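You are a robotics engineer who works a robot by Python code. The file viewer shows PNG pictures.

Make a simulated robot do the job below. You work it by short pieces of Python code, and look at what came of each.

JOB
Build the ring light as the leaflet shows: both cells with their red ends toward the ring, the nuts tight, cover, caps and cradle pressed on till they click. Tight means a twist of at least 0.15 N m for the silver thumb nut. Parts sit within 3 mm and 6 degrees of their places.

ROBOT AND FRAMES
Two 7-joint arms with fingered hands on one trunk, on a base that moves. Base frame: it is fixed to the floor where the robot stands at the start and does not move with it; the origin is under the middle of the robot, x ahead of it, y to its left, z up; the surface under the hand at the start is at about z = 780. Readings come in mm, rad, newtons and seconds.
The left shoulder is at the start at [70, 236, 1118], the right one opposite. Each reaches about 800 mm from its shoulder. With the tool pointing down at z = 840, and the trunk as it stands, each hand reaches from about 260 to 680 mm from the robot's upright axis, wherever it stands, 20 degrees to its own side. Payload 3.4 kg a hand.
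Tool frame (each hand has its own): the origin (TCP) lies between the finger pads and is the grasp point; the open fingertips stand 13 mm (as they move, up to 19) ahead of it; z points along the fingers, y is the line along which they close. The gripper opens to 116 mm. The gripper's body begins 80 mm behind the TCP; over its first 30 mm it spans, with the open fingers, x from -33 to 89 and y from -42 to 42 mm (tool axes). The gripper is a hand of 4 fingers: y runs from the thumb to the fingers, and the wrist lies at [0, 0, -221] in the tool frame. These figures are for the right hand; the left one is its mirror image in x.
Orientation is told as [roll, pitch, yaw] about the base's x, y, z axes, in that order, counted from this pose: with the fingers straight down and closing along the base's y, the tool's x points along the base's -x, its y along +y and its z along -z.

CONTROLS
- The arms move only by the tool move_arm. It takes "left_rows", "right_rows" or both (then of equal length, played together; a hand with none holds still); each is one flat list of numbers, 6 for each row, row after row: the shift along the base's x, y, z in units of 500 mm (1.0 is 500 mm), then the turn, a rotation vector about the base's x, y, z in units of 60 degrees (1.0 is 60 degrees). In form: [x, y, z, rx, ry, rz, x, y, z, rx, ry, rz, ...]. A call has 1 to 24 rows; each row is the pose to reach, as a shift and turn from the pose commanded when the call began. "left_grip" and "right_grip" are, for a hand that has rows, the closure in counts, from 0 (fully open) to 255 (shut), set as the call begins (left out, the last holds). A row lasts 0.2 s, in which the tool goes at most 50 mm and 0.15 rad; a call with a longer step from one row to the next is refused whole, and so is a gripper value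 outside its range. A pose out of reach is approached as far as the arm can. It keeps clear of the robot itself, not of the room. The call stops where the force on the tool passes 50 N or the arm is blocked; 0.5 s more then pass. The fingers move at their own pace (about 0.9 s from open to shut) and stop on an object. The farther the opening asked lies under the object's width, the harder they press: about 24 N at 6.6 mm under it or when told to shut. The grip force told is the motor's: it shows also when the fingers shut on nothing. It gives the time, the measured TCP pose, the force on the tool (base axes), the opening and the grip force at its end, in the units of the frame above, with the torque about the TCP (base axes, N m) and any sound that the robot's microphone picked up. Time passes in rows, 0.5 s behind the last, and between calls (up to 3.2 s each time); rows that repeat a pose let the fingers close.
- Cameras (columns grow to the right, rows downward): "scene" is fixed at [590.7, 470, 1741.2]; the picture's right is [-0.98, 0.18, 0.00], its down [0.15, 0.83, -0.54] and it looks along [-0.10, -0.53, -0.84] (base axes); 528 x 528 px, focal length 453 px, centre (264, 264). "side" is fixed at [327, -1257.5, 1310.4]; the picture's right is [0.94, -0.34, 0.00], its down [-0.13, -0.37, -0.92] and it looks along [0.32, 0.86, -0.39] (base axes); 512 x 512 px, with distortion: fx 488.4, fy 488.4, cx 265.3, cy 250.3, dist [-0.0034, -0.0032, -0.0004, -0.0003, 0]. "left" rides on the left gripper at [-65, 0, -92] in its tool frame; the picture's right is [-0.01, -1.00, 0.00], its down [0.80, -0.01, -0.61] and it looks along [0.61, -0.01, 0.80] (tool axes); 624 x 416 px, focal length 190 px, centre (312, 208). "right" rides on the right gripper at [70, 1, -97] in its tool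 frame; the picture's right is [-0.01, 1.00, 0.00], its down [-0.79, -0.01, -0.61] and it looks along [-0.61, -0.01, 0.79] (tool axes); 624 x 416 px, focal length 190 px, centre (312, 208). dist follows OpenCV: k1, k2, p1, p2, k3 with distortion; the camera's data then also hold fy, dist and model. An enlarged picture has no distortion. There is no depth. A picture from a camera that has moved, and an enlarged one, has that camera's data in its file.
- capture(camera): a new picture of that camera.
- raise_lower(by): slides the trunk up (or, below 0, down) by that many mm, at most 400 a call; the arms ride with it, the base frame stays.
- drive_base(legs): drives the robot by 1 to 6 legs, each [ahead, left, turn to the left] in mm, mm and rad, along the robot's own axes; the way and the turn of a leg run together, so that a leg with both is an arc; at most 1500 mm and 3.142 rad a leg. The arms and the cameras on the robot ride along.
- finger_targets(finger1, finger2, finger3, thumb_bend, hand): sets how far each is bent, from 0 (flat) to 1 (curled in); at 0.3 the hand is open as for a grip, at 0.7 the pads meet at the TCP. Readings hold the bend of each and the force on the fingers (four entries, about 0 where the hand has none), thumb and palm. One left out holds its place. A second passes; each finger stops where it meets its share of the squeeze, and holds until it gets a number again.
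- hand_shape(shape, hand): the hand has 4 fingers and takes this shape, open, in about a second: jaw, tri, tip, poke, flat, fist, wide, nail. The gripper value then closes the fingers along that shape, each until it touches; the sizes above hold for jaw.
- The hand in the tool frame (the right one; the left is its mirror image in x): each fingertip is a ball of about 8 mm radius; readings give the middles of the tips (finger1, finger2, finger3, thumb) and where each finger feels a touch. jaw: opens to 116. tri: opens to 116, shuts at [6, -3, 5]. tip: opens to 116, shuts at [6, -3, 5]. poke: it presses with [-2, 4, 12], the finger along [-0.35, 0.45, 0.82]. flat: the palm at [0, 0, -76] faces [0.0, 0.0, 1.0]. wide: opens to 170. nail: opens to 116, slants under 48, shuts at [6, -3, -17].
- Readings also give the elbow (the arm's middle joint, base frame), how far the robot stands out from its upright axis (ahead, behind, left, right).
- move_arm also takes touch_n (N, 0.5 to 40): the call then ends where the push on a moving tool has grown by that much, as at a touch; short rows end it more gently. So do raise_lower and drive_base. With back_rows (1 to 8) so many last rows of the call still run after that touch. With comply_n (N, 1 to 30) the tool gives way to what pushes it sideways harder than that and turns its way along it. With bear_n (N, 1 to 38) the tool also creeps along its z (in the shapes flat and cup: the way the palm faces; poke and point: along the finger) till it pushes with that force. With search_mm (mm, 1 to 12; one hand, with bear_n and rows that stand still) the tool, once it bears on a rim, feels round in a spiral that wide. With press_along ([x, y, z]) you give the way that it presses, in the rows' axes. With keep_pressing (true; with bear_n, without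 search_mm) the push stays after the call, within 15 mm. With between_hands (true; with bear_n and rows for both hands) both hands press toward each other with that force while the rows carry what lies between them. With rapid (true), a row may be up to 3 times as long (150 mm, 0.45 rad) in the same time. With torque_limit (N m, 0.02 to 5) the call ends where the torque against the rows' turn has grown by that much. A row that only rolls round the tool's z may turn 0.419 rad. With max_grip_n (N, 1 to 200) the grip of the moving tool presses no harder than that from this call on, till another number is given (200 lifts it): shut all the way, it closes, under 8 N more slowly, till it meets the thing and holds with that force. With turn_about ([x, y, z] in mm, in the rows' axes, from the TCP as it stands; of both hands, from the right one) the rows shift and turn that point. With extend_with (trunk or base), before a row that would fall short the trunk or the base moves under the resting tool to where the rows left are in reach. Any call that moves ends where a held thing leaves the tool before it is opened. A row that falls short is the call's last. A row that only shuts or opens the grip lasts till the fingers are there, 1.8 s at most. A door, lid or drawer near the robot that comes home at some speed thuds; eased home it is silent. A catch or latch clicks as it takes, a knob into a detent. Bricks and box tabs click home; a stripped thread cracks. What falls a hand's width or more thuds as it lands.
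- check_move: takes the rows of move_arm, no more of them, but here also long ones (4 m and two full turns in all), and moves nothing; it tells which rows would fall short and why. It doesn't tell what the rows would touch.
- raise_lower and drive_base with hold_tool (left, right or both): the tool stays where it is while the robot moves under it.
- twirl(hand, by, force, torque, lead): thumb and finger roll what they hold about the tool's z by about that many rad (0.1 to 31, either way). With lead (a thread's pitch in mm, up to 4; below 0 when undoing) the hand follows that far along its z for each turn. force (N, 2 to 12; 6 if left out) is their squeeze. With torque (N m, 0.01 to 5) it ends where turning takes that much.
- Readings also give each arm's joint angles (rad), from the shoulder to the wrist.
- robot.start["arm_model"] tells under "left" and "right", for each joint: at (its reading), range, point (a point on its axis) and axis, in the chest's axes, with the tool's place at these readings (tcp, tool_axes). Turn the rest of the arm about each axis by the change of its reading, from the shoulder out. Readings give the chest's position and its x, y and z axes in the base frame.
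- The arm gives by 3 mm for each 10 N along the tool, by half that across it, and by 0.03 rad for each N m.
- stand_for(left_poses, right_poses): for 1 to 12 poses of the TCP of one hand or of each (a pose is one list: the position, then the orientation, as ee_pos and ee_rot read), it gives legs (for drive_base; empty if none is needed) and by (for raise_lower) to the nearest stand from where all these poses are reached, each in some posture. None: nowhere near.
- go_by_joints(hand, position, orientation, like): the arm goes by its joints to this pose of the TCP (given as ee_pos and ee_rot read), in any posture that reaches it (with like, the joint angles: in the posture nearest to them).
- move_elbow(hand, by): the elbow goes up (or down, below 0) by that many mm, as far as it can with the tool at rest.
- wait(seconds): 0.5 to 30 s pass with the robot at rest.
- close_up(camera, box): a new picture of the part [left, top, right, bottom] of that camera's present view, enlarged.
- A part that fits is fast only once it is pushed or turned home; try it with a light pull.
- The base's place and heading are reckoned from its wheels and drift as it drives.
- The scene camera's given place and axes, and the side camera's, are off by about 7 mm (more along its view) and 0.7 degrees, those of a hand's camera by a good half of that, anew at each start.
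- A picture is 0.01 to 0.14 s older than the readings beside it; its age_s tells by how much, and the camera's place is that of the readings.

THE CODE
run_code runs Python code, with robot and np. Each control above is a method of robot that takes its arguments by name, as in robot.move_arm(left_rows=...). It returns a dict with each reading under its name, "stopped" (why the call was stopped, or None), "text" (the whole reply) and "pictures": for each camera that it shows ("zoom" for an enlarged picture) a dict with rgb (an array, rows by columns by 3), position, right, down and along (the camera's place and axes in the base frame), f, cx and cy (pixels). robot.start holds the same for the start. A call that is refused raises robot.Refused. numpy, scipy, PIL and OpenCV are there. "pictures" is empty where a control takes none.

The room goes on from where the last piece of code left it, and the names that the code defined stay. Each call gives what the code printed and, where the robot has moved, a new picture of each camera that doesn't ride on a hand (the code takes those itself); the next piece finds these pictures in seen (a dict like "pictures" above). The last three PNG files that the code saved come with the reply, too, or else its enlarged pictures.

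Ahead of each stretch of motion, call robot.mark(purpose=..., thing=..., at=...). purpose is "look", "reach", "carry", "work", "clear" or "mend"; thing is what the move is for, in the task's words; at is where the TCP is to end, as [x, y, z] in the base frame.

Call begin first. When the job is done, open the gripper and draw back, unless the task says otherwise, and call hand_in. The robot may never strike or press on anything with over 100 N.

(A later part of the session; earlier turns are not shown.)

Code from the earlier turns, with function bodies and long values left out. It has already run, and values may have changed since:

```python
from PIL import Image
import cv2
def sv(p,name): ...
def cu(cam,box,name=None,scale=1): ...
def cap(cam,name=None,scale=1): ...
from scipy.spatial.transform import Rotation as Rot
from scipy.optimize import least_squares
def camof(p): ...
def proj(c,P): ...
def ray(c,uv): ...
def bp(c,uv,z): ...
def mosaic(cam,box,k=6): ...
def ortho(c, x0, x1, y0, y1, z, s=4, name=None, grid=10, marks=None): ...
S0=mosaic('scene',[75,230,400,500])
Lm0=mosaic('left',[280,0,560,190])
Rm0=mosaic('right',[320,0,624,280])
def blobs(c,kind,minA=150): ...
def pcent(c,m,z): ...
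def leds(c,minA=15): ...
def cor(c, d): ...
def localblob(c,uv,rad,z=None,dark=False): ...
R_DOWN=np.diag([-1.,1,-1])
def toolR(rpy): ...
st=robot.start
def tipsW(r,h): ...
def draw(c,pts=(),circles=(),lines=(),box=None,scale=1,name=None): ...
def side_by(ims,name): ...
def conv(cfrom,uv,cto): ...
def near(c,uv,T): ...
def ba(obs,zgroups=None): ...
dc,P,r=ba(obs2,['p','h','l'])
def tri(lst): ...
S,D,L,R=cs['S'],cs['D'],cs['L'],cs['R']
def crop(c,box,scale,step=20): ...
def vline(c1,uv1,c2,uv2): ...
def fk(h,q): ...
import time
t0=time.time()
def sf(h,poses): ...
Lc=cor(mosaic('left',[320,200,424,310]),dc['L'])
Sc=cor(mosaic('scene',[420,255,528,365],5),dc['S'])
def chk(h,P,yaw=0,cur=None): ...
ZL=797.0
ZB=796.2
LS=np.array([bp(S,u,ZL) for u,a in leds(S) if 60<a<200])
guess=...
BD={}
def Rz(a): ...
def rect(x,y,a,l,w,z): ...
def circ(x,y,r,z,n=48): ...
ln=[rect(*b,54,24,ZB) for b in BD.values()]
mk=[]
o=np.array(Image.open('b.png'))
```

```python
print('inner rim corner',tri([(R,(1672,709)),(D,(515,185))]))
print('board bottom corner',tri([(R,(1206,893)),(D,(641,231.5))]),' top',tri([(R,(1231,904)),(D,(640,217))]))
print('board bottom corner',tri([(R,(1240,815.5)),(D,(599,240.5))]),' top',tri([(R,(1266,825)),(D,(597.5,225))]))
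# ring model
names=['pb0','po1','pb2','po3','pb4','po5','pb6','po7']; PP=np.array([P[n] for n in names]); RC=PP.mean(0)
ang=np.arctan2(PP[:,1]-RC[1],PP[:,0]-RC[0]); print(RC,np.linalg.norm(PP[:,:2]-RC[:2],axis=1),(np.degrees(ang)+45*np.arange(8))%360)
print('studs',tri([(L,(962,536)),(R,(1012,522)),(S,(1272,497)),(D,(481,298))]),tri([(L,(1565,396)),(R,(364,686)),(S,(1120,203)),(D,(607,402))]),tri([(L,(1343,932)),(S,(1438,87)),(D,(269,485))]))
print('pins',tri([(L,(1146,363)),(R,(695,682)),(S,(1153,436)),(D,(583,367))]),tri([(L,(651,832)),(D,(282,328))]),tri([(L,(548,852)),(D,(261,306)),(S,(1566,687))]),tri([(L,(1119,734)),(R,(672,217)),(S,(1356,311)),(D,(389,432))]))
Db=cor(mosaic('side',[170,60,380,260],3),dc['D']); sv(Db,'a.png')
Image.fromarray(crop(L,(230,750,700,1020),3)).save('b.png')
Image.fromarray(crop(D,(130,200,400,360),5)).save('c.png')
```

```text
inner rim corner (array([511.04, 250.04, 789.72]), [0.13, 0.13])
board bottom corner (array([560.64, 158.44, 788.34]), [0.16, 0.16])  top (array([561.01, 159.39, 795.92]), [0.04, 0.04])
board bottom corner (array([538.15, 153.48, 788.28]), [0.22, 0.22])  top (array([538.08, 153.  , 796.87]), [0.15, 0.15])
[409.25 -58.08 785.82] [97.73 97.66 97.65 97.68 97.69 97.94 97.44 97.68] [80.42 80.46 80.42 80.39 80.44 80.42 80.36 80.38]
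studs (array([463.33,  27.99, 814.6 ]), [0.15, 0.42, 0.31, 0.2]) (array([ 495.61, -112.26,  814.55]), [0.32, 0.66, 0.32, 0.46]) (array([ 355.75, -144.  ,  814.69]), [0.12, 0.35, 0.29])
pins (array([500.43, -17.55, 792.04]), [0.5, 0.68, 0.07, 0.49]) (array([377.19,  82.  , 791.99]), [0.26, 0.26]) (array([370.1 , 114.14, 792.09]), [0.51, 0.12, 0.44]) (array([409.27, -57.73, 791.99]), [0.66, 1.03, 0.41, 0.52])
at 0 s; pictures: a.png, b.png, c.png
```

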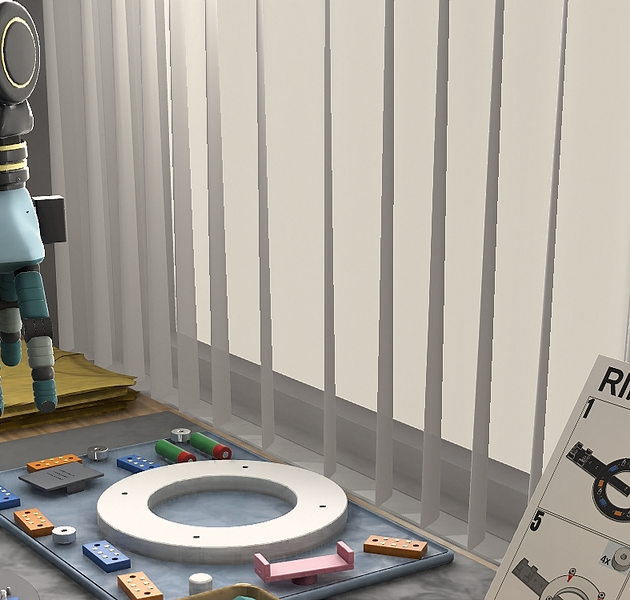

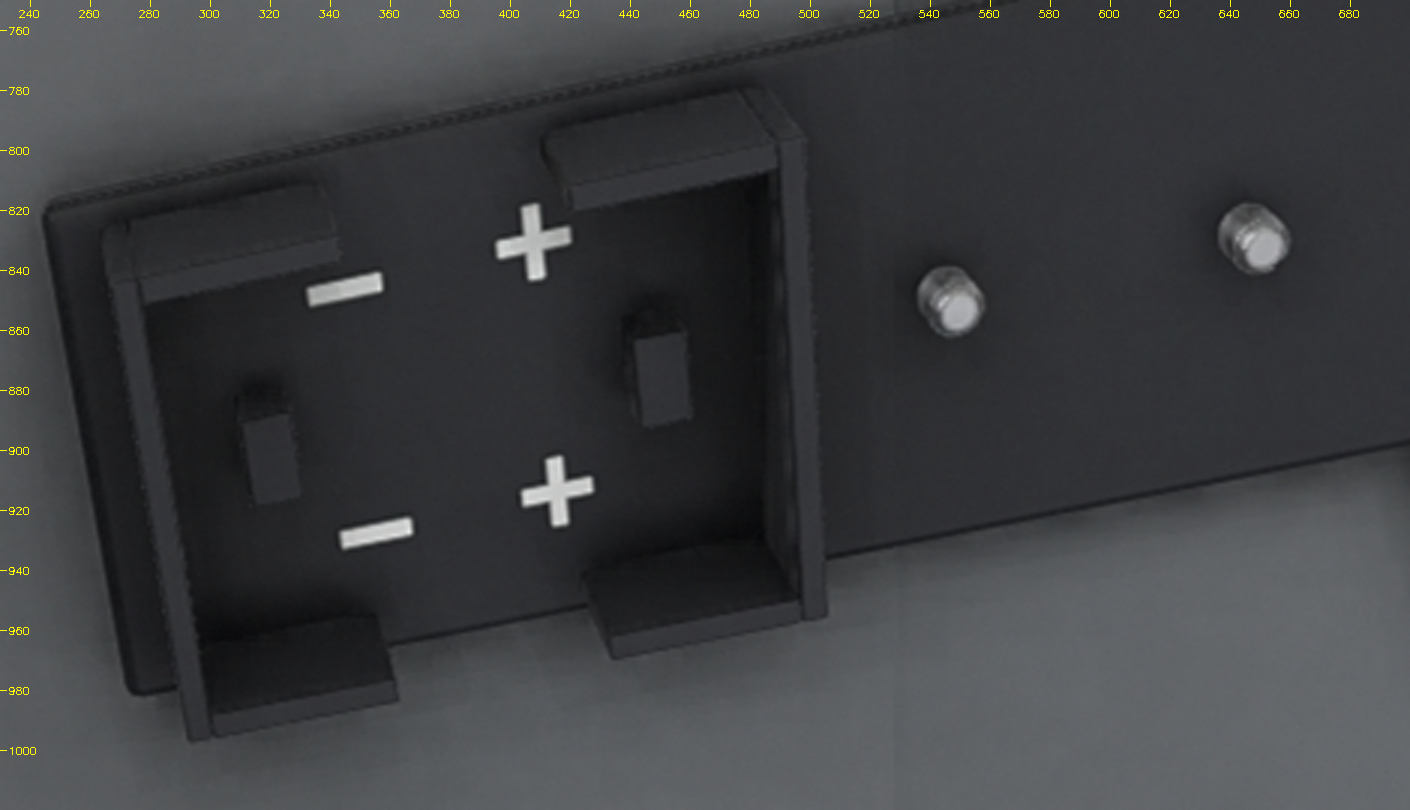

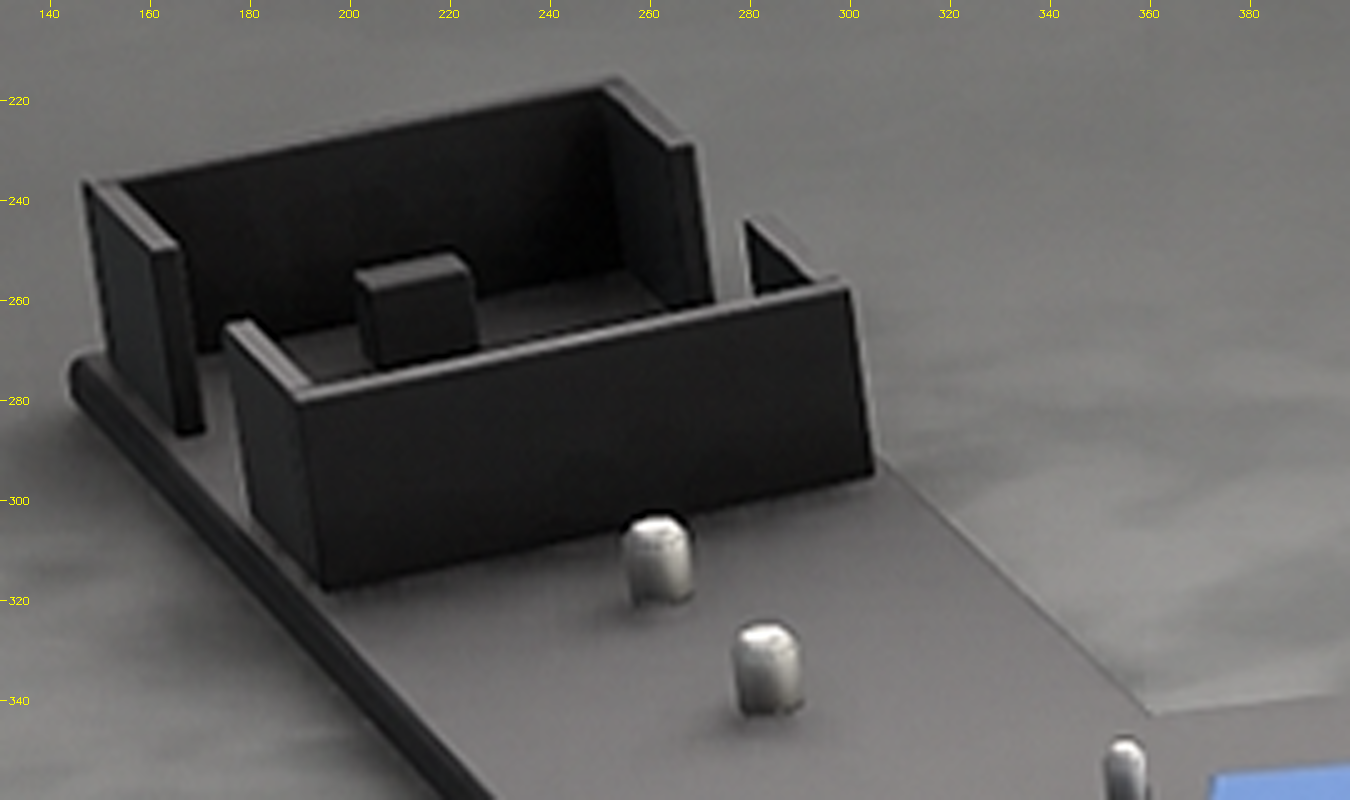

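```python
TH=np.radians(12.4); nT=np.array([np.cos(TH),np.sin(TH)]); tT=np.array([-np.sin(TH),np.cos(TH)])
def rel(p,u0,v0): return np.array([np.dot(p[:2],nT)-u0,np.dot(p[:2],tT)-v0])
HD=np.radians(102.92)
SL={n:np.r_[RC[:2]+97.7*np.array([np.cos(HD-np.pi/8-k*np.pi/4),np.sin(HD-np.pi/8-k*np.pi/4)]),HD-np.pi/8-k*np.pi/4+np.pi/2] for k,n in enumerate(names)}
u0,v0=210,-100
for n,s in SL.items():
    q=rel(s,u0,v0); a=(s[2]-TH)%np.pi
    out=[]
    for h in('left','right'):
        for aa in (a,a-np.pi):
            out.append((h[0],int(np.degrees(aa)),sf(h,[[q[0],q[1],790,0,0,aa],[q[0],q[1],850,0,0,aa]])))
    print(n,q,out)
for n,s in BD.items(): print(n,rel(s,u0,v0),int(np.degrees(s[2]-TH)))
```

```text
pb0 [213.8   45.99] [('l', 158, ([], 100.0)), ('l', -21, ([], 0.0)), ('r', 158, ([], 0.0)), ('r', -21, ([], 100.0))]
po1 [267.15  -6.4 ] [('l', 113, ([], 0.0)), ('l', -66, ([], 0.0)), ('r', 113, ([], 0.0)), ('r', -66, ([], 0.0))]
pb2 [267.83 -81.17] [('l', 68, ([], 0.0)), ('l', -111, ([], 0.0)), ('r', 68, ([], 0.0)), ('r', -111, ([], 0.0))]
po3 [ 215.43 -134.52] [('l', 23, ([], 0.0)), ('l', -156, ([], 0.0)), ('r', 23, ([[-75.0, 0.0, 0.0]], 0.0)), ('r', -156, ([[-75.0, 0.0, 0.0]], 0.0))]
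pb4 [ 140.66 -135.2 ] [('l', 158, ([[-75.0, 0.0, 0.0]], 100.0)), ('l', -21, ([[-75.0, 0.0, 0.0]], 0.0)), ('r', 158, ([], 200.0)), ('r', -21, ([], 200.0))]
po5 [ 87.31 -82.81] [('l', 113, ([], 200.0)), ('l', -66, ([], 200.0)), ('r', 113, ([], 200.0)), ('r', -66, ([], 200.0))]
pb6 [86.63 -8.04] [('l', 68, ([], 200.0)), ('l', -111, ([], 200.0)), ('r', 68, ([], 200.0)), ('r', -111, ([], 200.0))]
po7 [139.02  45.32] [('l', 23, ([[-75.0, 0.0, 0.0]], 0.0)), ('l', -156, ([], 200.0)), ('r', 23, ([], 200.0)), ('r', -156, ([[-75.0, 0.0, 0.0]], 0.0))]
O1 [ 370.76 -130.61] 80
O2 [ 616.73 -176.86] 127
O3 [359.34  71.74] 84
O4 [449.98 221.16] 2
B1 [ 380.5  -197.89] -4
B2 [380.07 -45.32] 88
B3 [359.75 161.83] 90
B4 [526.3 165.2] 98
at 0 s; pictures: scene, side
```

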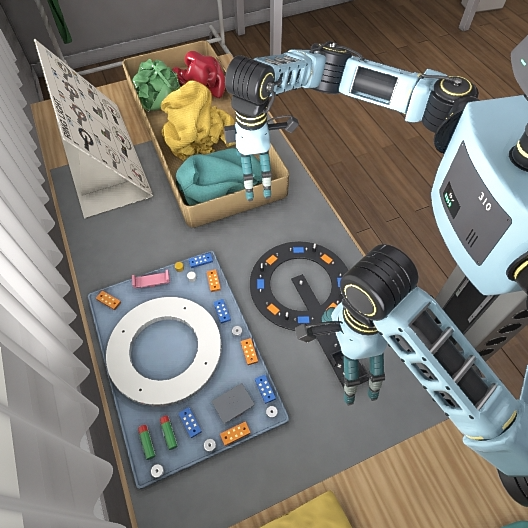

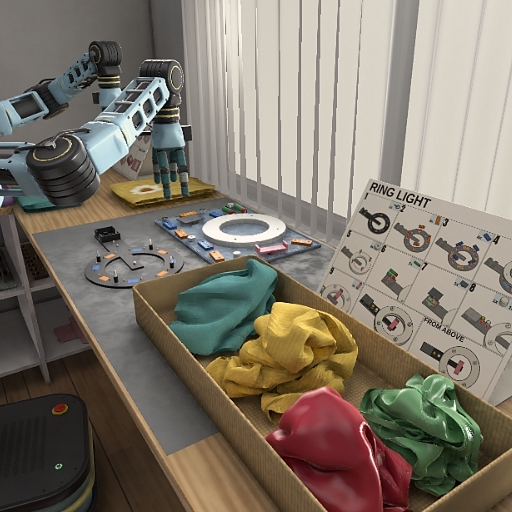

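```python
def Tm(R,p): T=np.eye(4); T[:3,:3]=R; T[:3,3]=p; return T
def camT(c): return Tm(np.stack([c['right'],c['down'],c['along']],1),c['position'])
def setT(c,T):
    o=dict(c); o['right'],o['down'],o['along'],o['position']=T[:3,0].copy(),T[:3,1].copy(),T[:3,2].copy(),T[:3,3].copy(); return o
inv=np.linalg.inv
DELTA={'left':inv(camT(Lm0))@camT(L),'right':inv(camT(Rm0))@camT(R)}
cur=dict(st)
def toolT(h,r=None): r=cur if r is None else r; return Tm(toolR(r[h+'_ee_rot']),r[h+'_ee_pos'])
MOUNT={'left':inv(toolT('left'))@camT(Lm0),'right':inv(toolT('right'))@camT(Rm0)}
print(MOUNT['left']@DELTA['left'],MOUNT['right']@DELTA['right'])
def upd(r,h=None,quiet=False):
    global cur
    cur={**cur,**{k:v for k,v in r.items() if k!='pictures'}}
    if quiet: return r
    known=('t:','left_','right_','trunk','robot x','stands','chest')
    ex=[l for l in r['text'].split('\n') if not l.startswith(known)]
    print('t',r.get('t'),'stopped:',r.get('stopped'),ex)
    for hh in ([h] if h else ['left','right']):
        print(' ',hh,r[hh+'_ee_pos'],np.degrees(r[hh+'_ee_rot']),'F',r[hh+'_contact_force'],'M',r[hh+'_moment'],'gap',r[hh+'_finger_gap'],'grip',r[hh+'_gripper_force'],'ff',r[hh+'_finger forces'])
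    return r
robot.mark(purpose='reach',thing='orange LED board',at=[867,-93,860])
upd(robot.hand_shape(shape='nail',hand='right'),quiet=True); upd(robot.hand_shape(shape='nail',hand='left'),quiet=True)
tgt=205*nT-100*tT; th=TH+0.002
V=np.array([[np.sin(th),-(1-np.cos(th))],[1-np.cos(th),np.sin(th)]])/th; al=np.linalg.solve(V,tgt); print(tgt,al)
r=upd(robot.drive_base(legs=[[float(al[0]),float(al[1]),float(th)]])); print(r['text'])
```

```text
[[  -0.02    0.8     0.6   -73.27]
 [  -1.     -0.01   -0.02    0.32]
 [  -0.01   -0.6     0.8  -105.28]
 [   0.      0.      0.      1.  ]] [[ -0.01  -0.79  -0.61  60.92]
 [  1.    -0.01  -0.    -2.66]
 [ -0.01  -0.61   0.79 -89.97]
 [  0.     0.     0.     1.  ]]
[221.69 -53.65] [214.95 -77.64]
t 4.1 stopped: None []
  left [582.1, 264.7, 1066.3] [ 0.06  0.23 12.03] F [-0.4, 0.5, -1.1] M [-0.01, 0.01, 0.01] gap 116.0 grip 0.2 ff [0.1, 0.0, 0.1, 0.1, 0.0, 0.0]
  right [748.4, -158.9, 1029.2] [ 0.    0.17 12.03] F [-0.2, -0.1, 0.7] M [-0.01, 0.0, 0.03] gap 115.9 grip 0.0 ff [0.0, 0.0, 0.0, 0.0, 0.0, 0.0]
t: 4.1
left_ee_pos: [582.1, 264.7, 1066.3]
left_ee_rot: [0.001, 0.004, 0.21]
left_contact_force: [-0.4, 0.5, -1.1]
left_moment: [-0.01, 0.01, 0.01]
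left_finger_gap: 116.0
left_gripper_force: 0.2
left_shape: nail
left_bend: [0.3, 0.3, 0.3, 0.3]
left_finger forces: [0.1, 0.0, 0.1, 0.1, 0.0, 0.0]
left_fingertips: [[-19.0, 66.5, 4.9], [18.8, 66.4, 4.8], [19.0, -66.7, 4.4], [-19.1, -66.6, 4.7]]
left_joint angles: [1.714, 0.972, -1.194, 1.883, -1.321, 2.011, -0.586]
left_elbow: [363.1, 433.6, 1153.5]
right_ee_pos: [748.4, -158.9, 1029.2]
right_ee_rot: [0.0, 0.003, 0.21]
right_contact_force: [-0.2, -0.1, 0.7]
right_moment: [-0.01, 0.0, 0.03]
right_finger_gap: 115.9
right_gripper_force: 0.0
right_shape: nail
right_bend: [0.3, 0.3, 0.3, 0.3]
right_finger forces: [0.0, 0.0, 0.0, 0.0, 0.0, 0.0]
right_fingertips: [[19.5, 66.1, 4.6], [-19.2, 65.7, 5.5], [-19.0, -65.4, 4.9], [18.4, -65.8, 6.0]]
right_joint angles: [1.536, 0.737, -1.107, 1.6, -1.587, 2.012, 2.424]
right_elbow: [586.8, -383.2, 1119.7]
trunk travel left (down, up): [-625.0, 315.0]
robot x, y, heading: [224.2, -54.2, 0.213]
stands out: [547.0, 263.0, 519.0, 476.0]
chest position: [223.8, -52.4, 1118.3]
chest axes: [[0.9782, 0.2076, -0.0038], [-0.2076, 0.9782, 0.0], [0.0037, 0.0008, 1.0]]
at 4 s; pictures: scene, side
```

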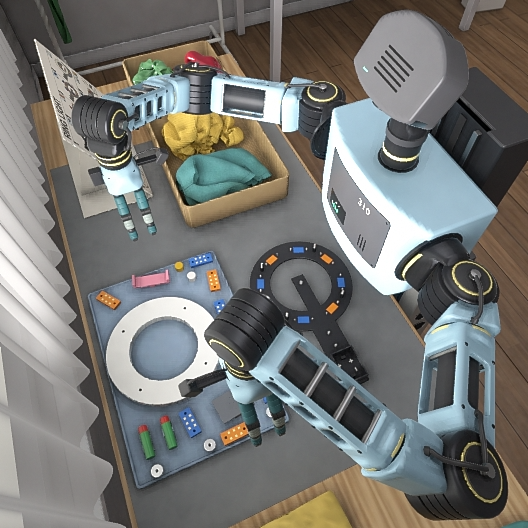

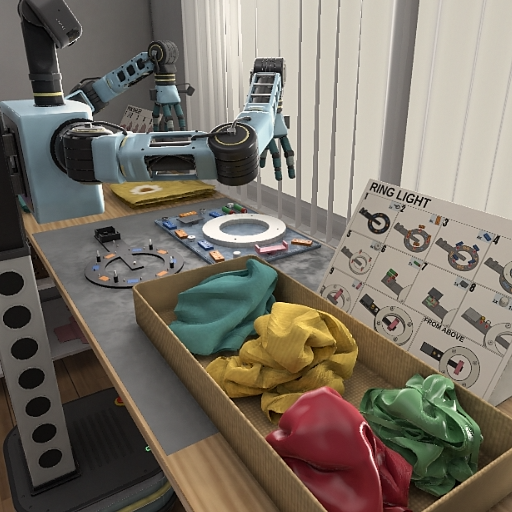

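```python
from scipy.ndimage import map_coordinates, gaussian_filter1d
CH={'o':lambda I:I[...,0]-I[...,2],'b':lambda I:I[...,2]-I[...,0],'led':lambda I:np.minimum(I[...,0],I[...,2]),
    'dark':lambda I:-I.max(-1),'lum':lambda I:I.mean(-1),'g':lambda I:I[...,1]-I[...,0],'r':lambda I:I[...,0]-I[...,1],'y':lambda I:I[...,1]-I[...,2]}
def m_rect(x,y,a,l,w,z,ch,h=0,step=1.5,thr=25,mar=.6):
    p=[];n=[]
    for s in(-1,1):
        for t in np.linspace(-l/2+mar,l/2-mar,max(2,int(l/step))): p.append([t,s*w/2,0]); n.append([0,s,0])
        for t in np.linspace(-w/2+mar,w/2-mar,max(2,int(w/step))): p.append([s*l/2,t,0]); n.append([s,0,0])
    return dict(p=np.array(p)@Rz(a).T+[x,y,z],n=np.array(n,float)@Rz(a).T,ch=ch,h=h,thr=thr)
def m_circ(x,y,r,z,ch,h=0,N=20,thr=25,sign=1,a0=0,a1=2*np.pi):
    t=a0+(np.arange(N)+.5)*(a1-a0)/N; n=np.stack([np.cos(t),np.sin(t),0*t],1)
    return dict(p=n*r+[x,y,z],n=n*sign,ch=ch,h=h,thr=thr)
def xf(T,p): return p@T[:3,:3].T+T[:3,3]
def edges(c,model,T,rng):
    I=c.setdefault('_f',c['rgb'].astype(np.float32)); H,W=I.shape[:2]; out=[]
    for gi,g in enumerate(model):
        p=g['p'].copy(); n=g['n']; pw=xf(T,p); nw=n@T[:3,:3].T
        face=((c['position']-pw)*nw).sum(1)>0
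        if g['h']=='far': keep=~face
        elif g['h']=='near': keep=face
        else: keep=np.ones(len(p),bool); p[face,2]-=g['h']
        pw=xf(T,p); tw=np.cross(nw,T[:3,2]) if 't' not in g else g['t']@T[:3,:3].T
        dep=(pw-c['position'])@c['along']
        q=proj(c,pw); tq=proj(c,pw+tw*.1)-q; nq=np.stack([tq[:,1],-tq[:,0]],1); nq/=np.linalg.norm(nq,axis=1,keepdims=True)+1e-12
        nq*=np.sign(((proj(c,pw+nw*.1)-q)*nq).sum(1))[:,None]
        for i in np.nonzero(keep&(dep>20))[0]:
            r=max(3,rng*c['f']/dep[i]); s=np.arange(-int(r)-4,int(r)+4.1,.5); uv=q[i]+s[:,None]*nq[i]-.5
            if uv.min()<1 or uv[:,0].max()>W-2 or uv[:,1].max()>H-2: continue
            prof=np.stack([map_coordinates(I[...,k],[uv[:,1],uv[:,0]],order=1) for k in range(3)],-1)
            if g['ch']=='any':
                d=np.linalg.norm(gaussian_filter1d(prof,2,axis=0,order=1),axis=1)
            else: d=-gaussian_filter1d(CH[g['ch']](prof),2,order=1)
            j=6+np.argmax(d[6:-6])
            if j in(6,len(d)-7) or d[j]*8<g['thr']: continue
            if g['ch'] in 'ob':
                col=prof[max(j-6,0)]; 
                if g['ch']=='o' and not(col[0]>col[1]*1.15 and col[1]>col[2]*1.15): continue
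                if g['ch']=='b' and not(col[2]>col[1]*1.25 and col[2]>col[0]*1.5): continue
            off=.5*(d[j-1]-d[j+1])/(d[j-1]-2*d[j]+d[j+1]-1e-9)
            out.append(np.r_[p[i],q[i]+(s[j]+.5*off)*nq[i],nq[i],gi])
    return np.array(out).reshape(-1,8)
def dT(x): return Tm(Rot.from_rotvec(x[3:6]).as_matrix(),x[:3])
def eres(c,E,T): return ((proj(c,xf(T,E[:,:3]))-E[:,3:5])*E[:,5:7]).sum(1)
def fit(cams,model,T,dof=(0,1,2,3,4,5),rngs=(3,1.5,.7,.5),verbose=True):
    if isinstance(cams,dict): cams=[cams]
    dof=list(dof)
    for rng in rngs:
        Es=[edges(c,model,T,rng) for c in cams]
        def res(v):
            x=np.zeros(6); x[dof]=v; T2=T@dT(x); return np.concatenate([eres(c,E,T2) for c,E in zip(cams,Es) if len(E)]+[v*np.array([.02,.02,.02,1,1,1])[dof]])
        s=least_squares(res,np.zeros(len(dof)),loss='cauchy',f_scale=max(.5,rng*1.2),x_scale=np.array([1,1,1,.02,.02,.02])[dof])
        x=np.zeros(6); x[dof]=s.x; T=T@dT(x)
    r=np.concatenate([eres(c,E,T) for c,E in zip(cams,Es) if len(E)])
    if verbose: print('  fit',T[:3,3],np.degrees(Rot.from_matrix(T[:3,:3]).as_euler('xyz')),'n',len(r),'inl',int((abs(r)<1).sum()),'med',np.median(abs(r)).round(2))
    return T,Es
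def show(c,model,T,name=None,box=None,scale=1):
    im=draw(c,box=box,scale=scale); l,t=(0,0) if box is None else (max(int(box[0]),0),max(int(box[1]),0))
    for g in model:
        pw=xf(T,g['p']); ok=(pw-c['position'])@c['along']>20
        for q in (proj(c,pw[ok])-[l,t])*scale-.5:
            if abs(q).max()<5000: cv2.circle(im,tuple(np.round(q*16).astype(int).tolist()),14,(255,0,0),-1,cv2.LINE_AA,4)
    if name: Image.fromarray(im).save(name)
    return im
def T2(x,y,z,a): return Tm(Rz(a),[x,y,z])
def yaw(T): return np.arctan2(T[1,0],T[0,0])
def board_model(col,hr=2.8,ls=4.0):
    m=[m_rect(0,0,0,54,24,0,col,h='far',step=2)]
    m+=[m_rect(x,y,0,ls,ls,.8,'led',h=.8,step=1.2,mar=.8) for x in(-11,0,11) for y in(-6,6)]
    m+=[m_circ(x,0,hr,0,'dark',N=16) for x in(-19,19)]
    return m
BM={'O':board_model('o'),'B':board_model('b')}
def ring_model(Rr=97.7,l=26,w=15):
    m=[]
    for k in range(8):
        a=-np.pi/8-k*np.pi/4; m.append(m_rect(Rr*np.cos(a),Rr*np.sin(a),a+np.pi/2,l,w,0,'bo'[k%2],step=2))
    return m
TRING=T2(RC[0],RC[1],RC[2],HD)
for l,w in((26,15),(25,14.4),(26,14.4)):
    print(l,w); _,E=fit([L,R],ring_model(97.7,l,w),TRING); e=eres(L,E[0],_); print(np.median(e[np.abs(E[0][:,5])>.8]),np.median(e[np.abs(E[0][:,5])<.5]))
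_,E=fit([L,R],BM['B'],T2(*BD['B3'][:2],ZB,BD['B3'][2])); e=eres(L,E[0],_); print([np.median(e[E[0][:,7]==g]).round(2) for g in range(9)])
def hc(h,box=None,k=4):
    c=mosaic(h,box,k); c['rep']=camT(c); c['tool']=toolT(h); c['h']=h; c['t']=cur['t']; return setT(c,camT(c)@DELTA[h])
L1=hc('left',[150,0,624,260],4); R1=hc('right',[156,0,624,200],4)
show(L1,ring_model(),TRING,'a.png',scale=.8); show(R1,BM['O'],T2(*BD['O2'][:2],ZB,BD['O2'][2]),'b.png',scale=.8);
S1=cor(mosaic('scene',[75,230,400,500]),dc['S'])
```

```text
26 15
  fit [409.19 -58.25 785.64] [ -0.04   0.24 102.97] n 507 inl 202 med 1.51
-1.3690599774443648 -1.2072381957544547
25 14.4
  fit [409.59 -57.51 786.89] [  0.23   0.28 102.7 ] n 346 inl 144 med 1.55
-1.7582794498987817 -2.0515327406279007
26 14.4
  fit [409.12 -58.45 785.68] [ -0.16   0.46 103.01] n 392 inl 178 med 1.45
-1.0778902977443081 -1.4355643784043068
  fit [542.9  182.62 797.37] [  1.01  -0.49 103.32] n 273 inl 178 med 0.61
[np.float64(-0.09), np.float64(-0.87), np.float64(-0.95), np.float64(-0.81), np.float64(-0.85), np.float64(-0.97), np.float64(-0.95), np.float64(1.01), np.float64(1.28)]
at 4 s; pictures: a.png, b.png
```

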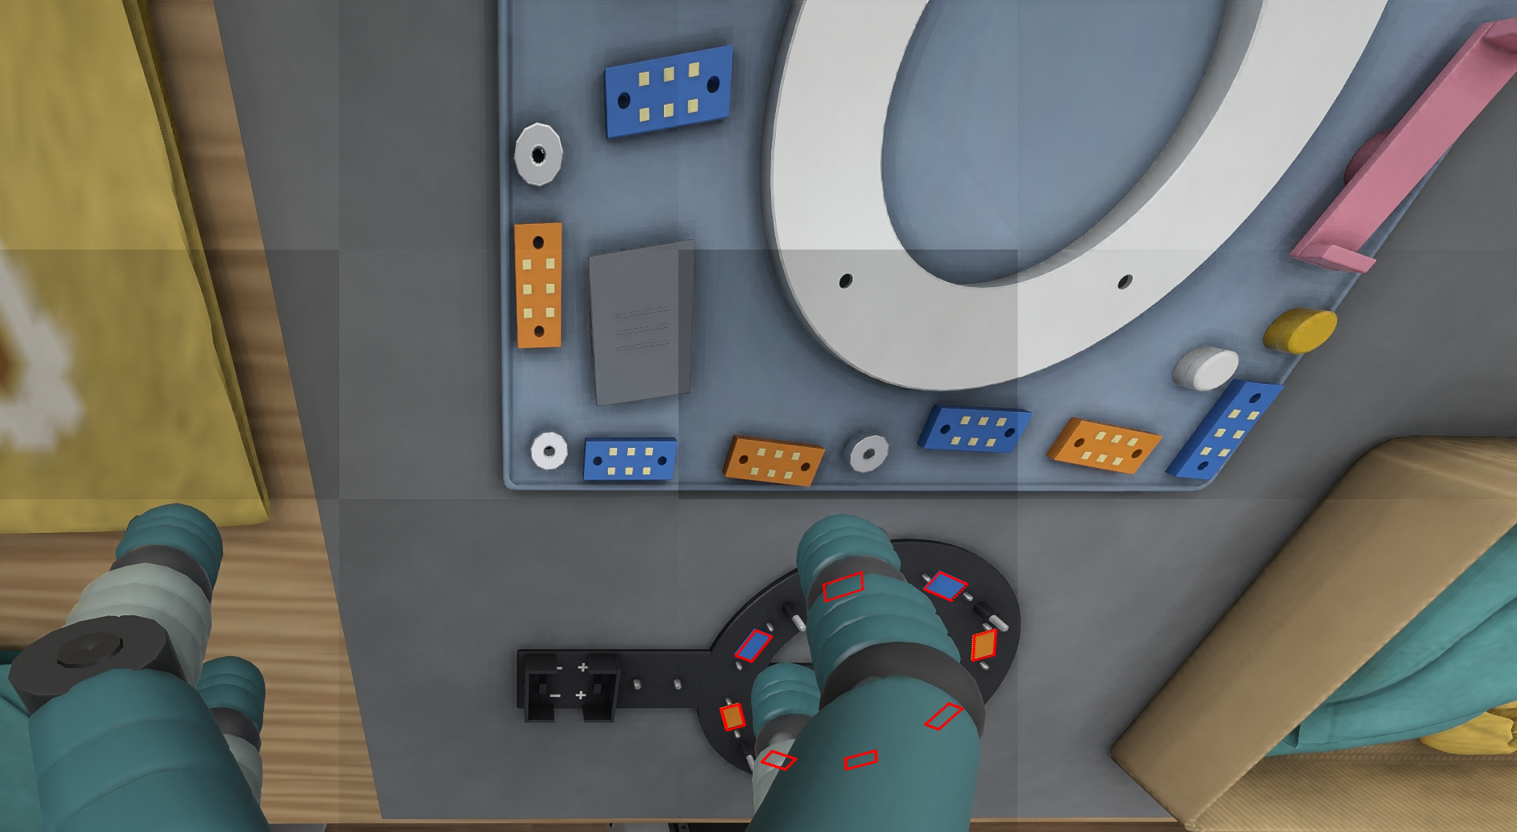

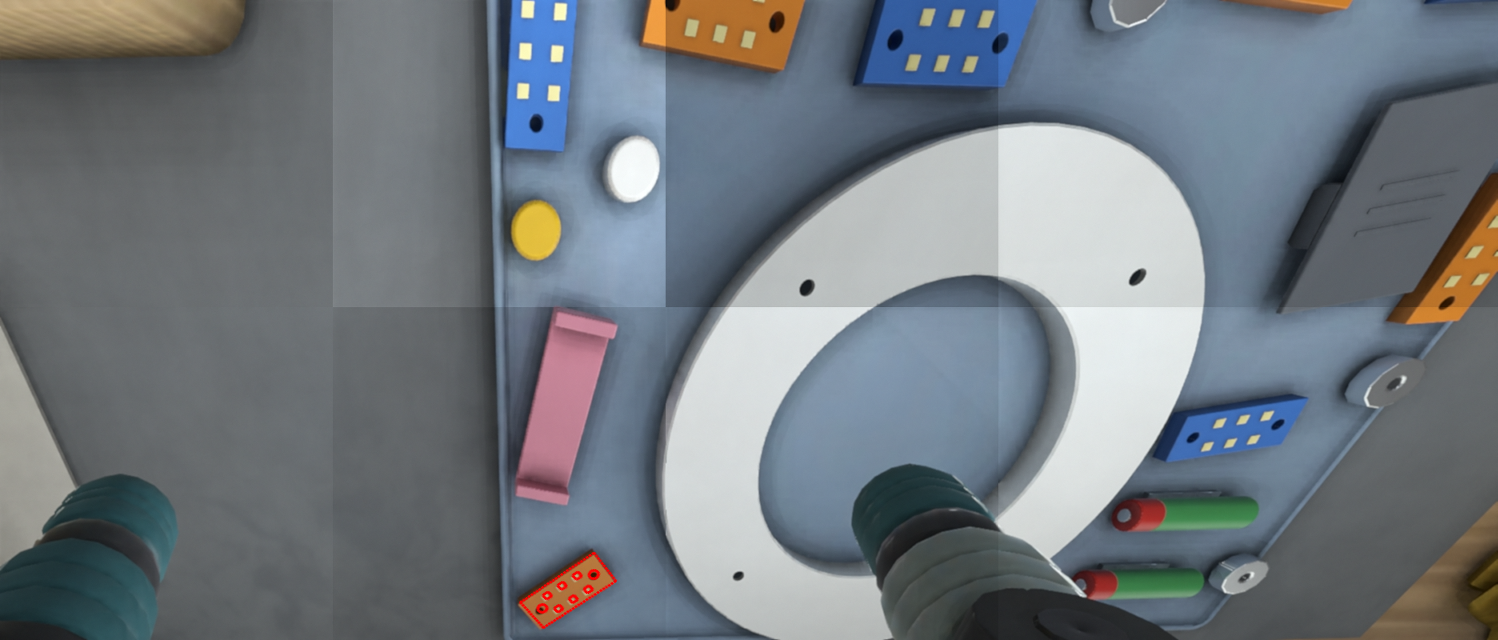

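```python
BM={'O':board_model('o',2.55,4.4),'B':board_model('b',2.55,4.4)}
RM=ring_model(97.7,26.9,15.8)
def placed(model,T): return [{**g,'p':xf(T,g['p']),'n':g['n']@T[:3,:3].T} for g in model]
_,E=fit([L,R,S1],RM,TRING); TRING=T2(_[0,3],_[1,3],_[2,3],yaw(_))
TB_={}
for k,b in BD.items():
    TB_[k],_=fit([S1,R],BM[k[0]],T2(b[0],b[1],ZB,b[2]),dof=(0,1,5),rngs=(1,.5,.5))
tray=set(BD)
def mapmodel(): return placed(RM,TRING)+[g for k in tray for g in placed(BM[k[0]],TB_[k])]
views=[]
def locate(c,G0=np.eye(4),rngs=(6,3,1.5,.7,.5),mod=None):
    # G: map -> reported frame
    G,E=fit(c,mapmodel() if mod is None else mod,G0,rngs=rngs); c['G']=G; c['E']=E[0]; return G
GL=locate(L1); GR=locate(R1)
for G in(GL,GR): print(xf(G,np.array([[410,-58,786],[620,100,796],[860,-90,796.]]))-np.array([[410,-58,786],[620,100,796],[860,-90,796.]]))
views+=[L1,R1]
```

```text
fit [409.24 -58.02 785.91] [  0.06  -0.04 102.71] n 781 inl 589 med 0.54
  fit [ 616.72 -100.32  796.2 ] [ 0.    0.   93.51] n 286 inl 174 med 0.66
  fit [867.41 -93.3  796.2 ] [  0.     0.   139.36] n 283 inl 214 med 0.38
  fit [561.97  96.09 796.2 ] [ 0.    0.   96.22] n 134 inl 92 med 0.44
  fit [618.59 260.22 796.2 ] [ 0.    0.   15.02] n 242 inl 93 med 1.41
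  fit [ 640.93 -164.19  796.2 ] [0.   0.   8.32] n 286 inl 209 med 0.49
  fit [607.63 -14.78 796.2 ] [ 0.   0.  99.9] n 195 inl 132 med 0.65
  fit [543.2  184.35 796.2 ] [  0.     0.   103.05] n 137 inl 97 med 0.74
  fit [705.19 221.58 796.2 ] [  0.     0.   110.88] n 169 inl 134 med 0.29
  fit [ 3.39  4.68 -1.99] [ 0.18 -0.2  -0.21] n 1124 inl 824 med 0.49
  fit [ 3.47  5.4  -1.93] [ 0.15 -0.11 -0.24] n 636 inl 466 med 0.5
[[ 0.45  0.8  -0.76]
 [ 0.99 -0.    0.45]
 [ 0.3  -0.87  0.7 ]]
[[ 1.68  1.58 -1.29]
 [ 2.32  0.67 -0.46]
 [ 1.52 -0.34 -0.5 ]]
at 4 s; pictures: none, as the robot has not moved
```

```python
T0=T2(*BD['B3'][:2],ZB,BD['B3'][2])
a=show(R,BM['B'],T0,box=(1190,750,1510,920),scale=4); b=show(L,BM['B'],T0,box=(270,0,560,230),scale=3); c=show(S0|{k:S[k] for k in('position','right','down','along')},BM['B'],T0,box=(1060,850,1220,1060),scale=3.2)
Image.fromarray(a).save('a.png'); side_by([b,c],'b.png')
side_by([show(R,RM,T2(*RC,HD),box=(150,20,300,240),scale=4),show(R,RM,T2(*RC,HD),box=(960,220,1150,410),scale=4)],'c.png')
```

```text
at 4 s; pictures: a.png, b.png, c.png
```

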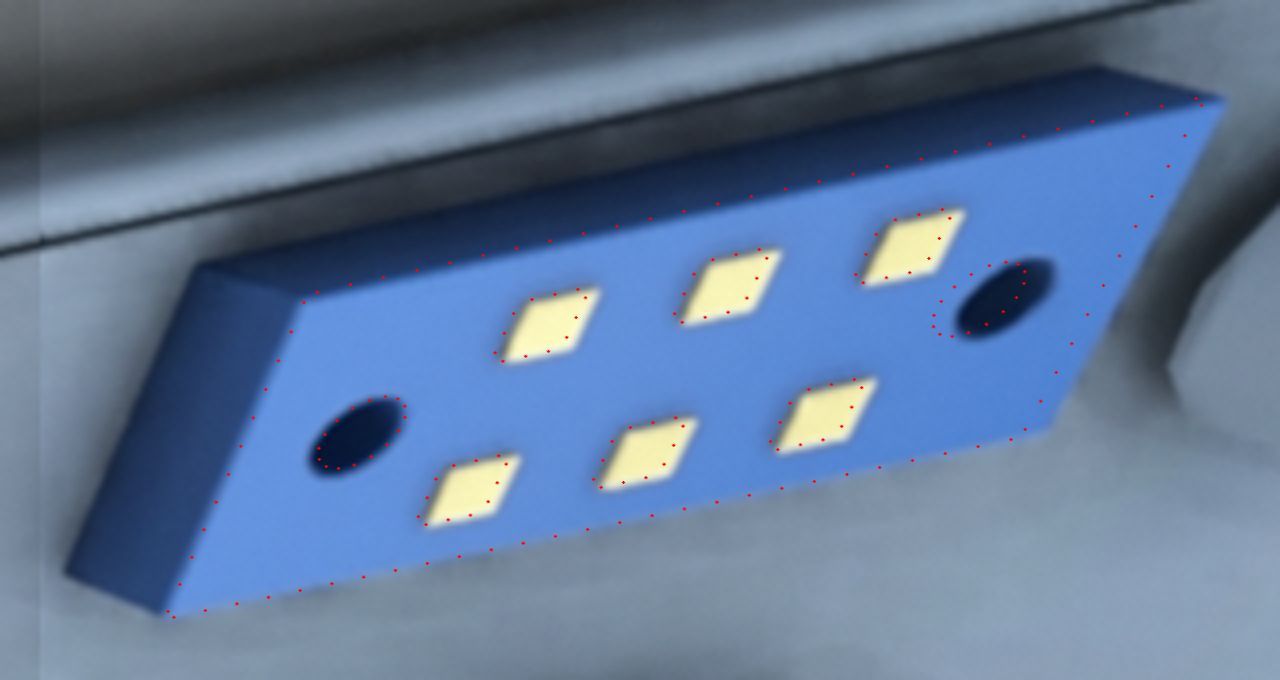

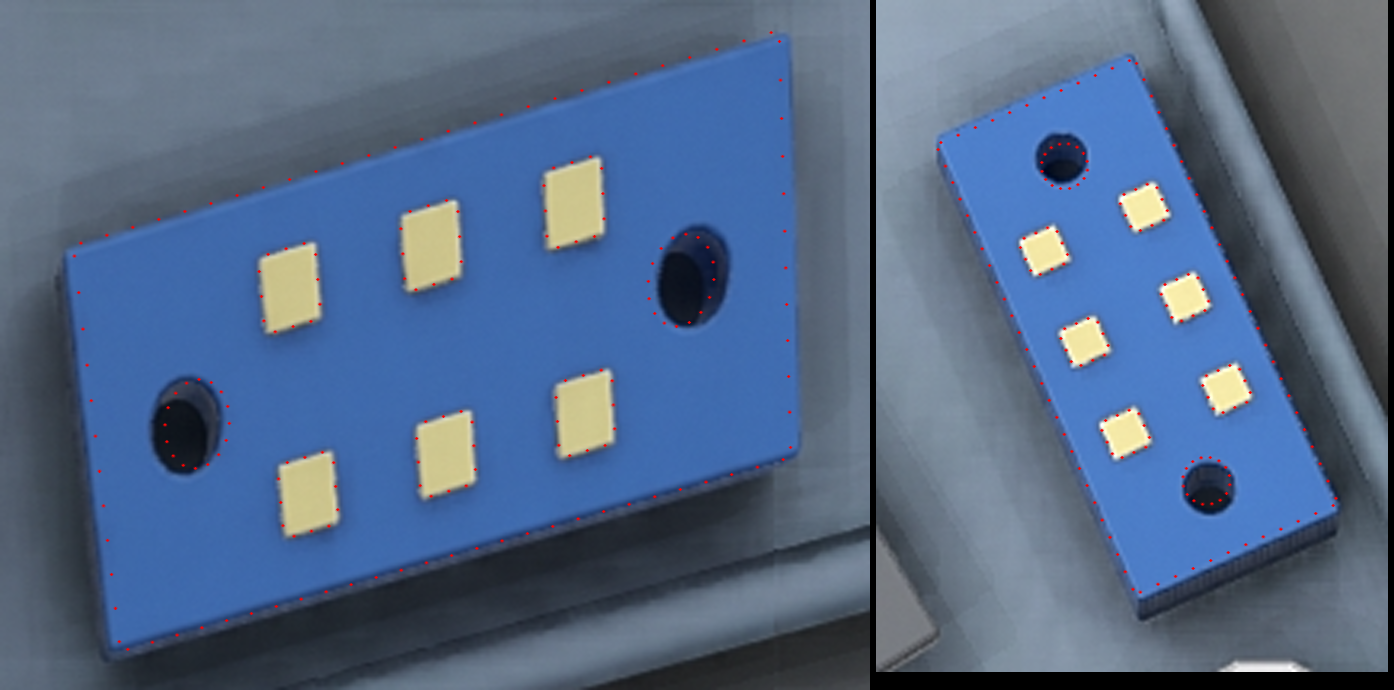

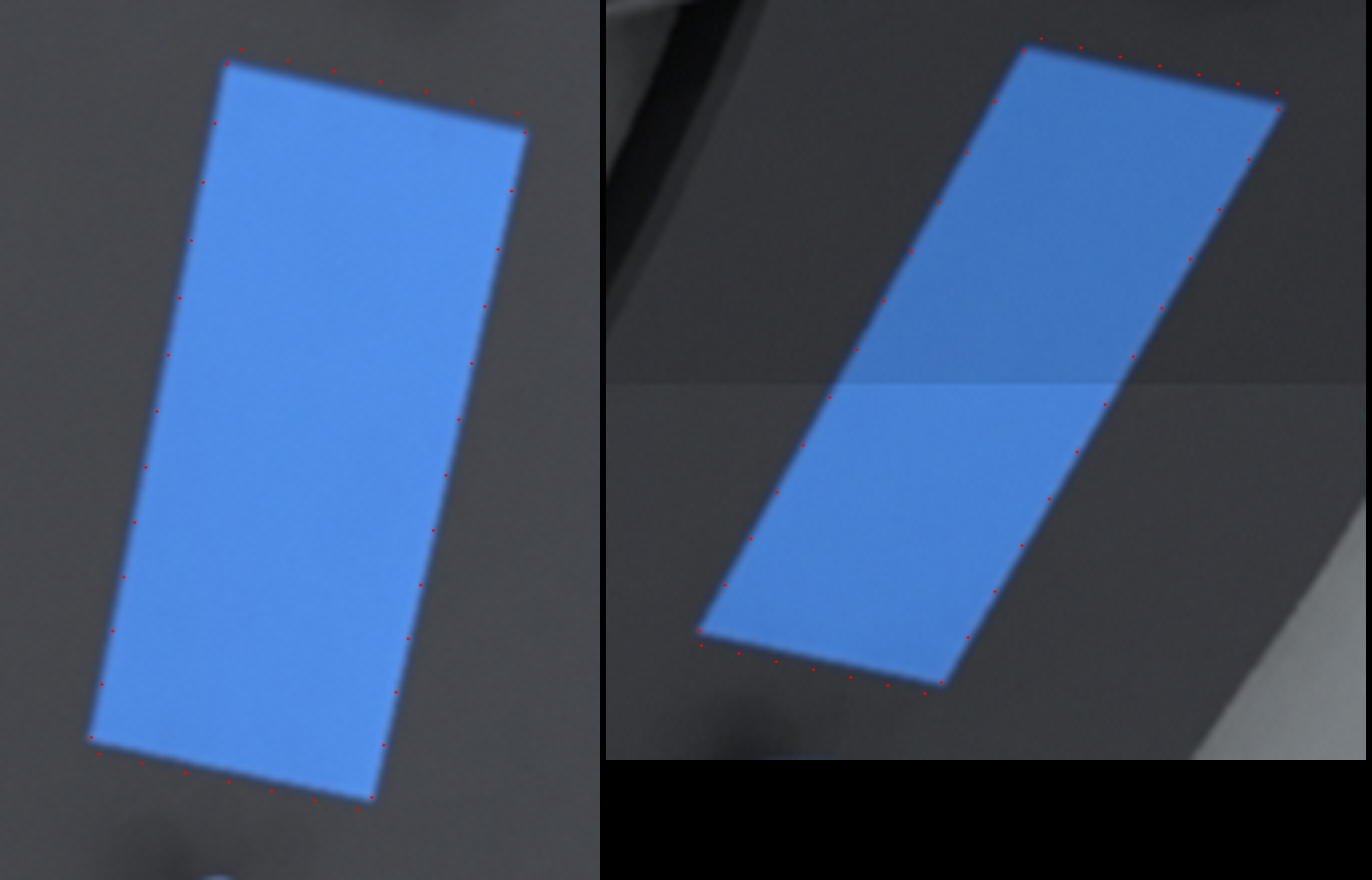

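```python
def board_model(col,l=56,w=24,hx=20,hr=2.7,ls=4.5,lz=.7,lx=11,ly=6):
    m=[m_rect(0,0,0,l,w,0,col,h='far',step=2,mar=1.5)]
    m+=[m_rect(x,y,0,ls,ls,lz,'led',h=0,step=1.2,mar=.9) for x in(-lx,0,lx) for y in(-ly,ly)]
    m+=[m_circ(x,0,hr,0,'dark',N=16) for x in(-hx,hx)]
    return m
def fitdims(mk,p0,items,dof=(0,1,2,5)):
    # items: list of (cams,T,kwargs)
    p=np.array(p0,float); Ts=[it[1] for it in items]; dof=list(dof)
    for rng in(1.2,.7,.5):
        data=[]
        for (cams,_,kw),T in zip(items,Ts):
            m=mk(*kw,*p); allp=np.vstack([g['p'] for g in m]); dd=[]
            for c in cams:
                E=edges(c,m,T,rng)
                if len(E): dd.append((c,E,[int(np.argmin(np.linalg.norm(allp-e[:3],axis=1))) for e in E]))
            J=np.stack([(np.vstack([g['p'] for g in mk(*kw,*(p+1e-4*np.eye(len(p))[j]))])-allp)/1e-4 for j in range(len(p))],-1)
            data.append((dd,J))
        def res(v):
            r=[]
            for i,((dd,J),T) in enumerate(zip(data,Ts)):
                x=np.zeros(6); x[dof]=v[len(p)+len(dof)*i:len(p)+len(dof)*(i+1)]
                for c,E,idx in dd:
                    E2=E.copy(); E2[:,:3]+=J[idx]@v[:len(p)]; r.append(eres(c,E2,T@dT(x)))
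            return np.concatenate(r+[v*1e-2])
        s=least_squares(res,np.zeros(len(p)+len(dof)*len(items)),loss='cauchy',f_scale=.5,x_scale='jac'); v=s.x
        for i in range(len(Ts)):
            x=np.zeros(6); x[dof]=v[len(p)+len(dof)*i:len(p)+len(dof)*(i+1)]; Ts[i]=Ts[i]@dT(x)
        p=p+v[:len(p)]
    print('dims',p,'med',np.median(abs(s.fun)).round(3)); return p,Ts
items=[([S,L,R],T2(*BD[k][:2],ZB,BD[k][2]),(k[0].lower(),)) for k in BD]
pb,Ts=fitdims(board_model,[56.3,24.3,20,2.7,4.5,.7,11,6],items)
for k,T in zip(BD,Ts): print(k,T[:3,3],np.degrees(yaw(T)).round(2))
pr,Tr=fitdims(ring_model,[97.7,26.3,16.3],[([S,L,R],T2(*RC,HD),())]); print(Tr[0][:3,3],np.degrees(yaw(Tr[0])))
```

```text
dims [55.59 23.67 19.92  2.75  4.49  0.9  10.96  5.98] med 0.185
O1 [ 616.64 -100.4   796.35] 93.48
O2 [866.91 -92.92 796.23] 139.4
O3 [562.01  94.86 796.61] 96.32
O4 [618.5  260.2  796.85] 15.05
B1 [ 640.68 -164.09  796.3 ] 8.3
B2 [607.48 -15.08 796.41] 100.23
B3 [543.09 182.83 796.75] 103.22
B4 [705.   222.06 797.32] 110.87
dims [97.71 26.12 16.16] med 0.134
[409.21 -58.08 785.81] 102.92872237682293
at 4 s; pictures: none, as the robot has not moved
```

```python
k_=1.0035; C_=np.array([457,12,1048.])
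def scl(p): return C_+k_*(np.asarray(p,float)-C_)
for c in (S,D,L,R,S1): c['position']=scl(c['position'])
DELTA={'left':inv(camT(Lm0))@camT(L),'right':inv(camT(Rm0))@camT(R)}
for c in (L1,R1): c.update({k:v for k,v in setT(c,c['rep']@DELTA[c['h']]).items() if k in('position','right','down','along')})
FIX={'scene':camT(S),'side':camT(D)}
def fc(cam,box,k=6): return setT(mosaic(cam,box,k),FIX[cam])
BM={k:board_model(k.lower(),55.8,23.8,20,2.76,4.5,.9) for k in 'OB'}; RM=ring_model(98,26.2,16.2)
TRING=T2(*scl(Tr[0][:3,3]),yaw(Tr[0])); ZB=float(scl([0,0,796.5])[2])
for k,T in zip(BD,Ts):
    TB_[k],_=fit([S,L,R],BM[k[0]],T2(*scl(T[:3,3])[:2],ZB,yaw(T)),dof=(0,1,5),rngs=(.7,.5))
print(TRING[:3,3],ZB)
GL=locate(L1); GR=locate(R1)
Q=np.array([[410,-58,786],[620,100,796],[860,-90,796.]])
for G in(GL,GR): print(xf(G,Q)-Q)
def TT(p,a): return Tm(Rz(a)@R_DOWN,p)
def row(T0,T): return list((T[:3,3]-T0[:3,3])/500)+list(Rot.from_matrix(T[:3,:3]@T0[:3,:3].T).as_rotvec()/(np.pi/3))
def tyaw(T): return np.arctan2(-T[1,0],-T[0,0])
def path(T0,ws,v=38,w=.135,rnd=35,nmin=2,nmax=24,n=None):
    # ws: list of (pos) way points; the last is a 4x4 pose or (pos,yaw change)
    pts=[T0[:3,3]]+[np.array(p,float) for p in ws['via']]+[ws['T'][:3,3]]
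    P=[pts[0]]
    for i in range(1,len(pts)-1):
        a,b,c=pts[i-1],pts[i],pts[i+1]; la,lc=np.linalg.norm(b-a),np.linalg.norm(c-b)
        p0=b+(a-b)/la*min(rnd,la/2); p1=b+(c-b)/lc*min(rnd,lc/2)
        P+=[(1-t)**2*p0+2*t*(1-t)*b+t*t*p1 for t in np.linspace(0,1,9)]
    P=np.array(P+[pts[-1]]); s=np.r_[0,np.cumsum(np.linalg.norm(np.diff(P,axis=0),axis=1))]
    rv=Rot.from_matrix(ws['T'][:3,:3]@T0[:3,:3].T).as_rotvec()
    if 'dyaw' in ws:
        dy=ws['dyaw']; tilt=Rot.from_matrix(Rz(-dy)@ws['T'][:3,:3]@T0[:3,:3].T).as_rotvec(); ang=np.hypot(dy,np.linalg.norm(tilt))
        rot=lambda f:Rot.from_matrix(Rz(dy*f)@Rot.from_rotvec(tilt*f).as_matrix())
    else: ang=np.linalg.norm(rv); rot=lambda f:Rot.from_rotvec(rv*f)
    r0,r1=ws.get('rwin',(0,1))
    def prof(n,e=2):
        sp=np.minimum(1,np.minimum((np.arange(n)+1)/(e+1),(n-np.arange(n))/(e+1))); return np.cumsum(sp)/sp.sum()
    for m in ([n] if n else range(nmin,80)):
        f=prof(m); fr=np.clip(((np.arange(m)+1)/m-r0)/(r1-r0),0,1) if (r0,r1)!=(0,1) else f
        if n or (np.diff(np.r_[0,f]).max()*s[-1]<=v and np.diff(np.r_[0,fr]).max()*ang<=w): break
    out=[]
    for a,b in zip(f,fr):
        p=np.array([np.interp(a*s[-1],s,P[:,k]) for k in range(3)]); out.append(Tm(rot(b).as_matrix()@T0[:3,:3],p))
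    return out
def rows(T0,Ts): return [float(x) for T in Ts for x in row(T0,T)]
def plan(h,T,via=(),**kw):
    ws={'T':T,'via':via}
    for k in('dyaw','rwin'):
        if k in kw: ws[k]=kw.pop(k)
    return path(toolT(h),ws,**kw)
def check(**hp):
    r=robot.check_move(**{h+'_rows':rows(toolT(h),Ts) for h,Ts in hp.items()}); print([len(v) for v in hp.values()],[l for l in r['text'].split('\n') if 'fingertips' not in l]); return r
b=xf(GR,TB_['O2'][:3,3]); a=yaw(TB_['O2'])-np.pi
pl=plan('right',TT([b[0],b[1],830],a)); check(right=pl+[TT([b[0],b[1],795],a),TT([b[0],b[1],785],a)]);
print(b,np.degrees(a))
```

```text
fit [ 617.16 -100.79  795.62] [ 0.    0.   93.48] n 284 inl 283 med 0.21
  fit [868.2  -93.16 795.62] [  0.     0.   139.41] n 284 inl 284 med 0.24
  fit [562.4   95.17 795.62] [ 0.    0.   96.34] n 346 inl 345 med 0.24
  fit [619.17 261.17 795.62] [ 0.    0.   15.01] n 284 inl 231 med 0.56
  fit [ 641.27 -164.68  795.62] [0.  0.  8.3] n 284 inl 282 med 0.27
  fit [607.99 -15.16 795.62] [  0.     0.   100.21] n 262 inl 254 med 0.24
  fit [543.42 183.41 795.62] [  0.     0.   103.22] n 426 inl 385 med 0.2
  fit [705.96 222.57 795.62] [  0.     0.   110.87] n 170 inl 169 med 0.16
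[409.04 -58.32 784.89] 795.61975
  fit [ 0.24  2.25 -0.93] [ 0.01 -0.02 -0.21] n 1189 inl 1182 med 0.16
  fit [ 0.88  2.09 -0.19] [-0.04  0.05 -0.21] n 643 inl 642 med 0.31
[[-0.22  0.66 -0.82]
 [ 0.35 -0.1  -0.73]
 [-0.34 -0.96 -0.68]]
[[ 1.31  1.11 -0.49]
 [ 1.9   0.35 -0.77]
 [ 1.2  -0.53 -0.84]]
[11] ['every row is in reach']
[869.38 -93.72 794.78] -40.58574957139141
at 4 s; pictures: scene, side
```

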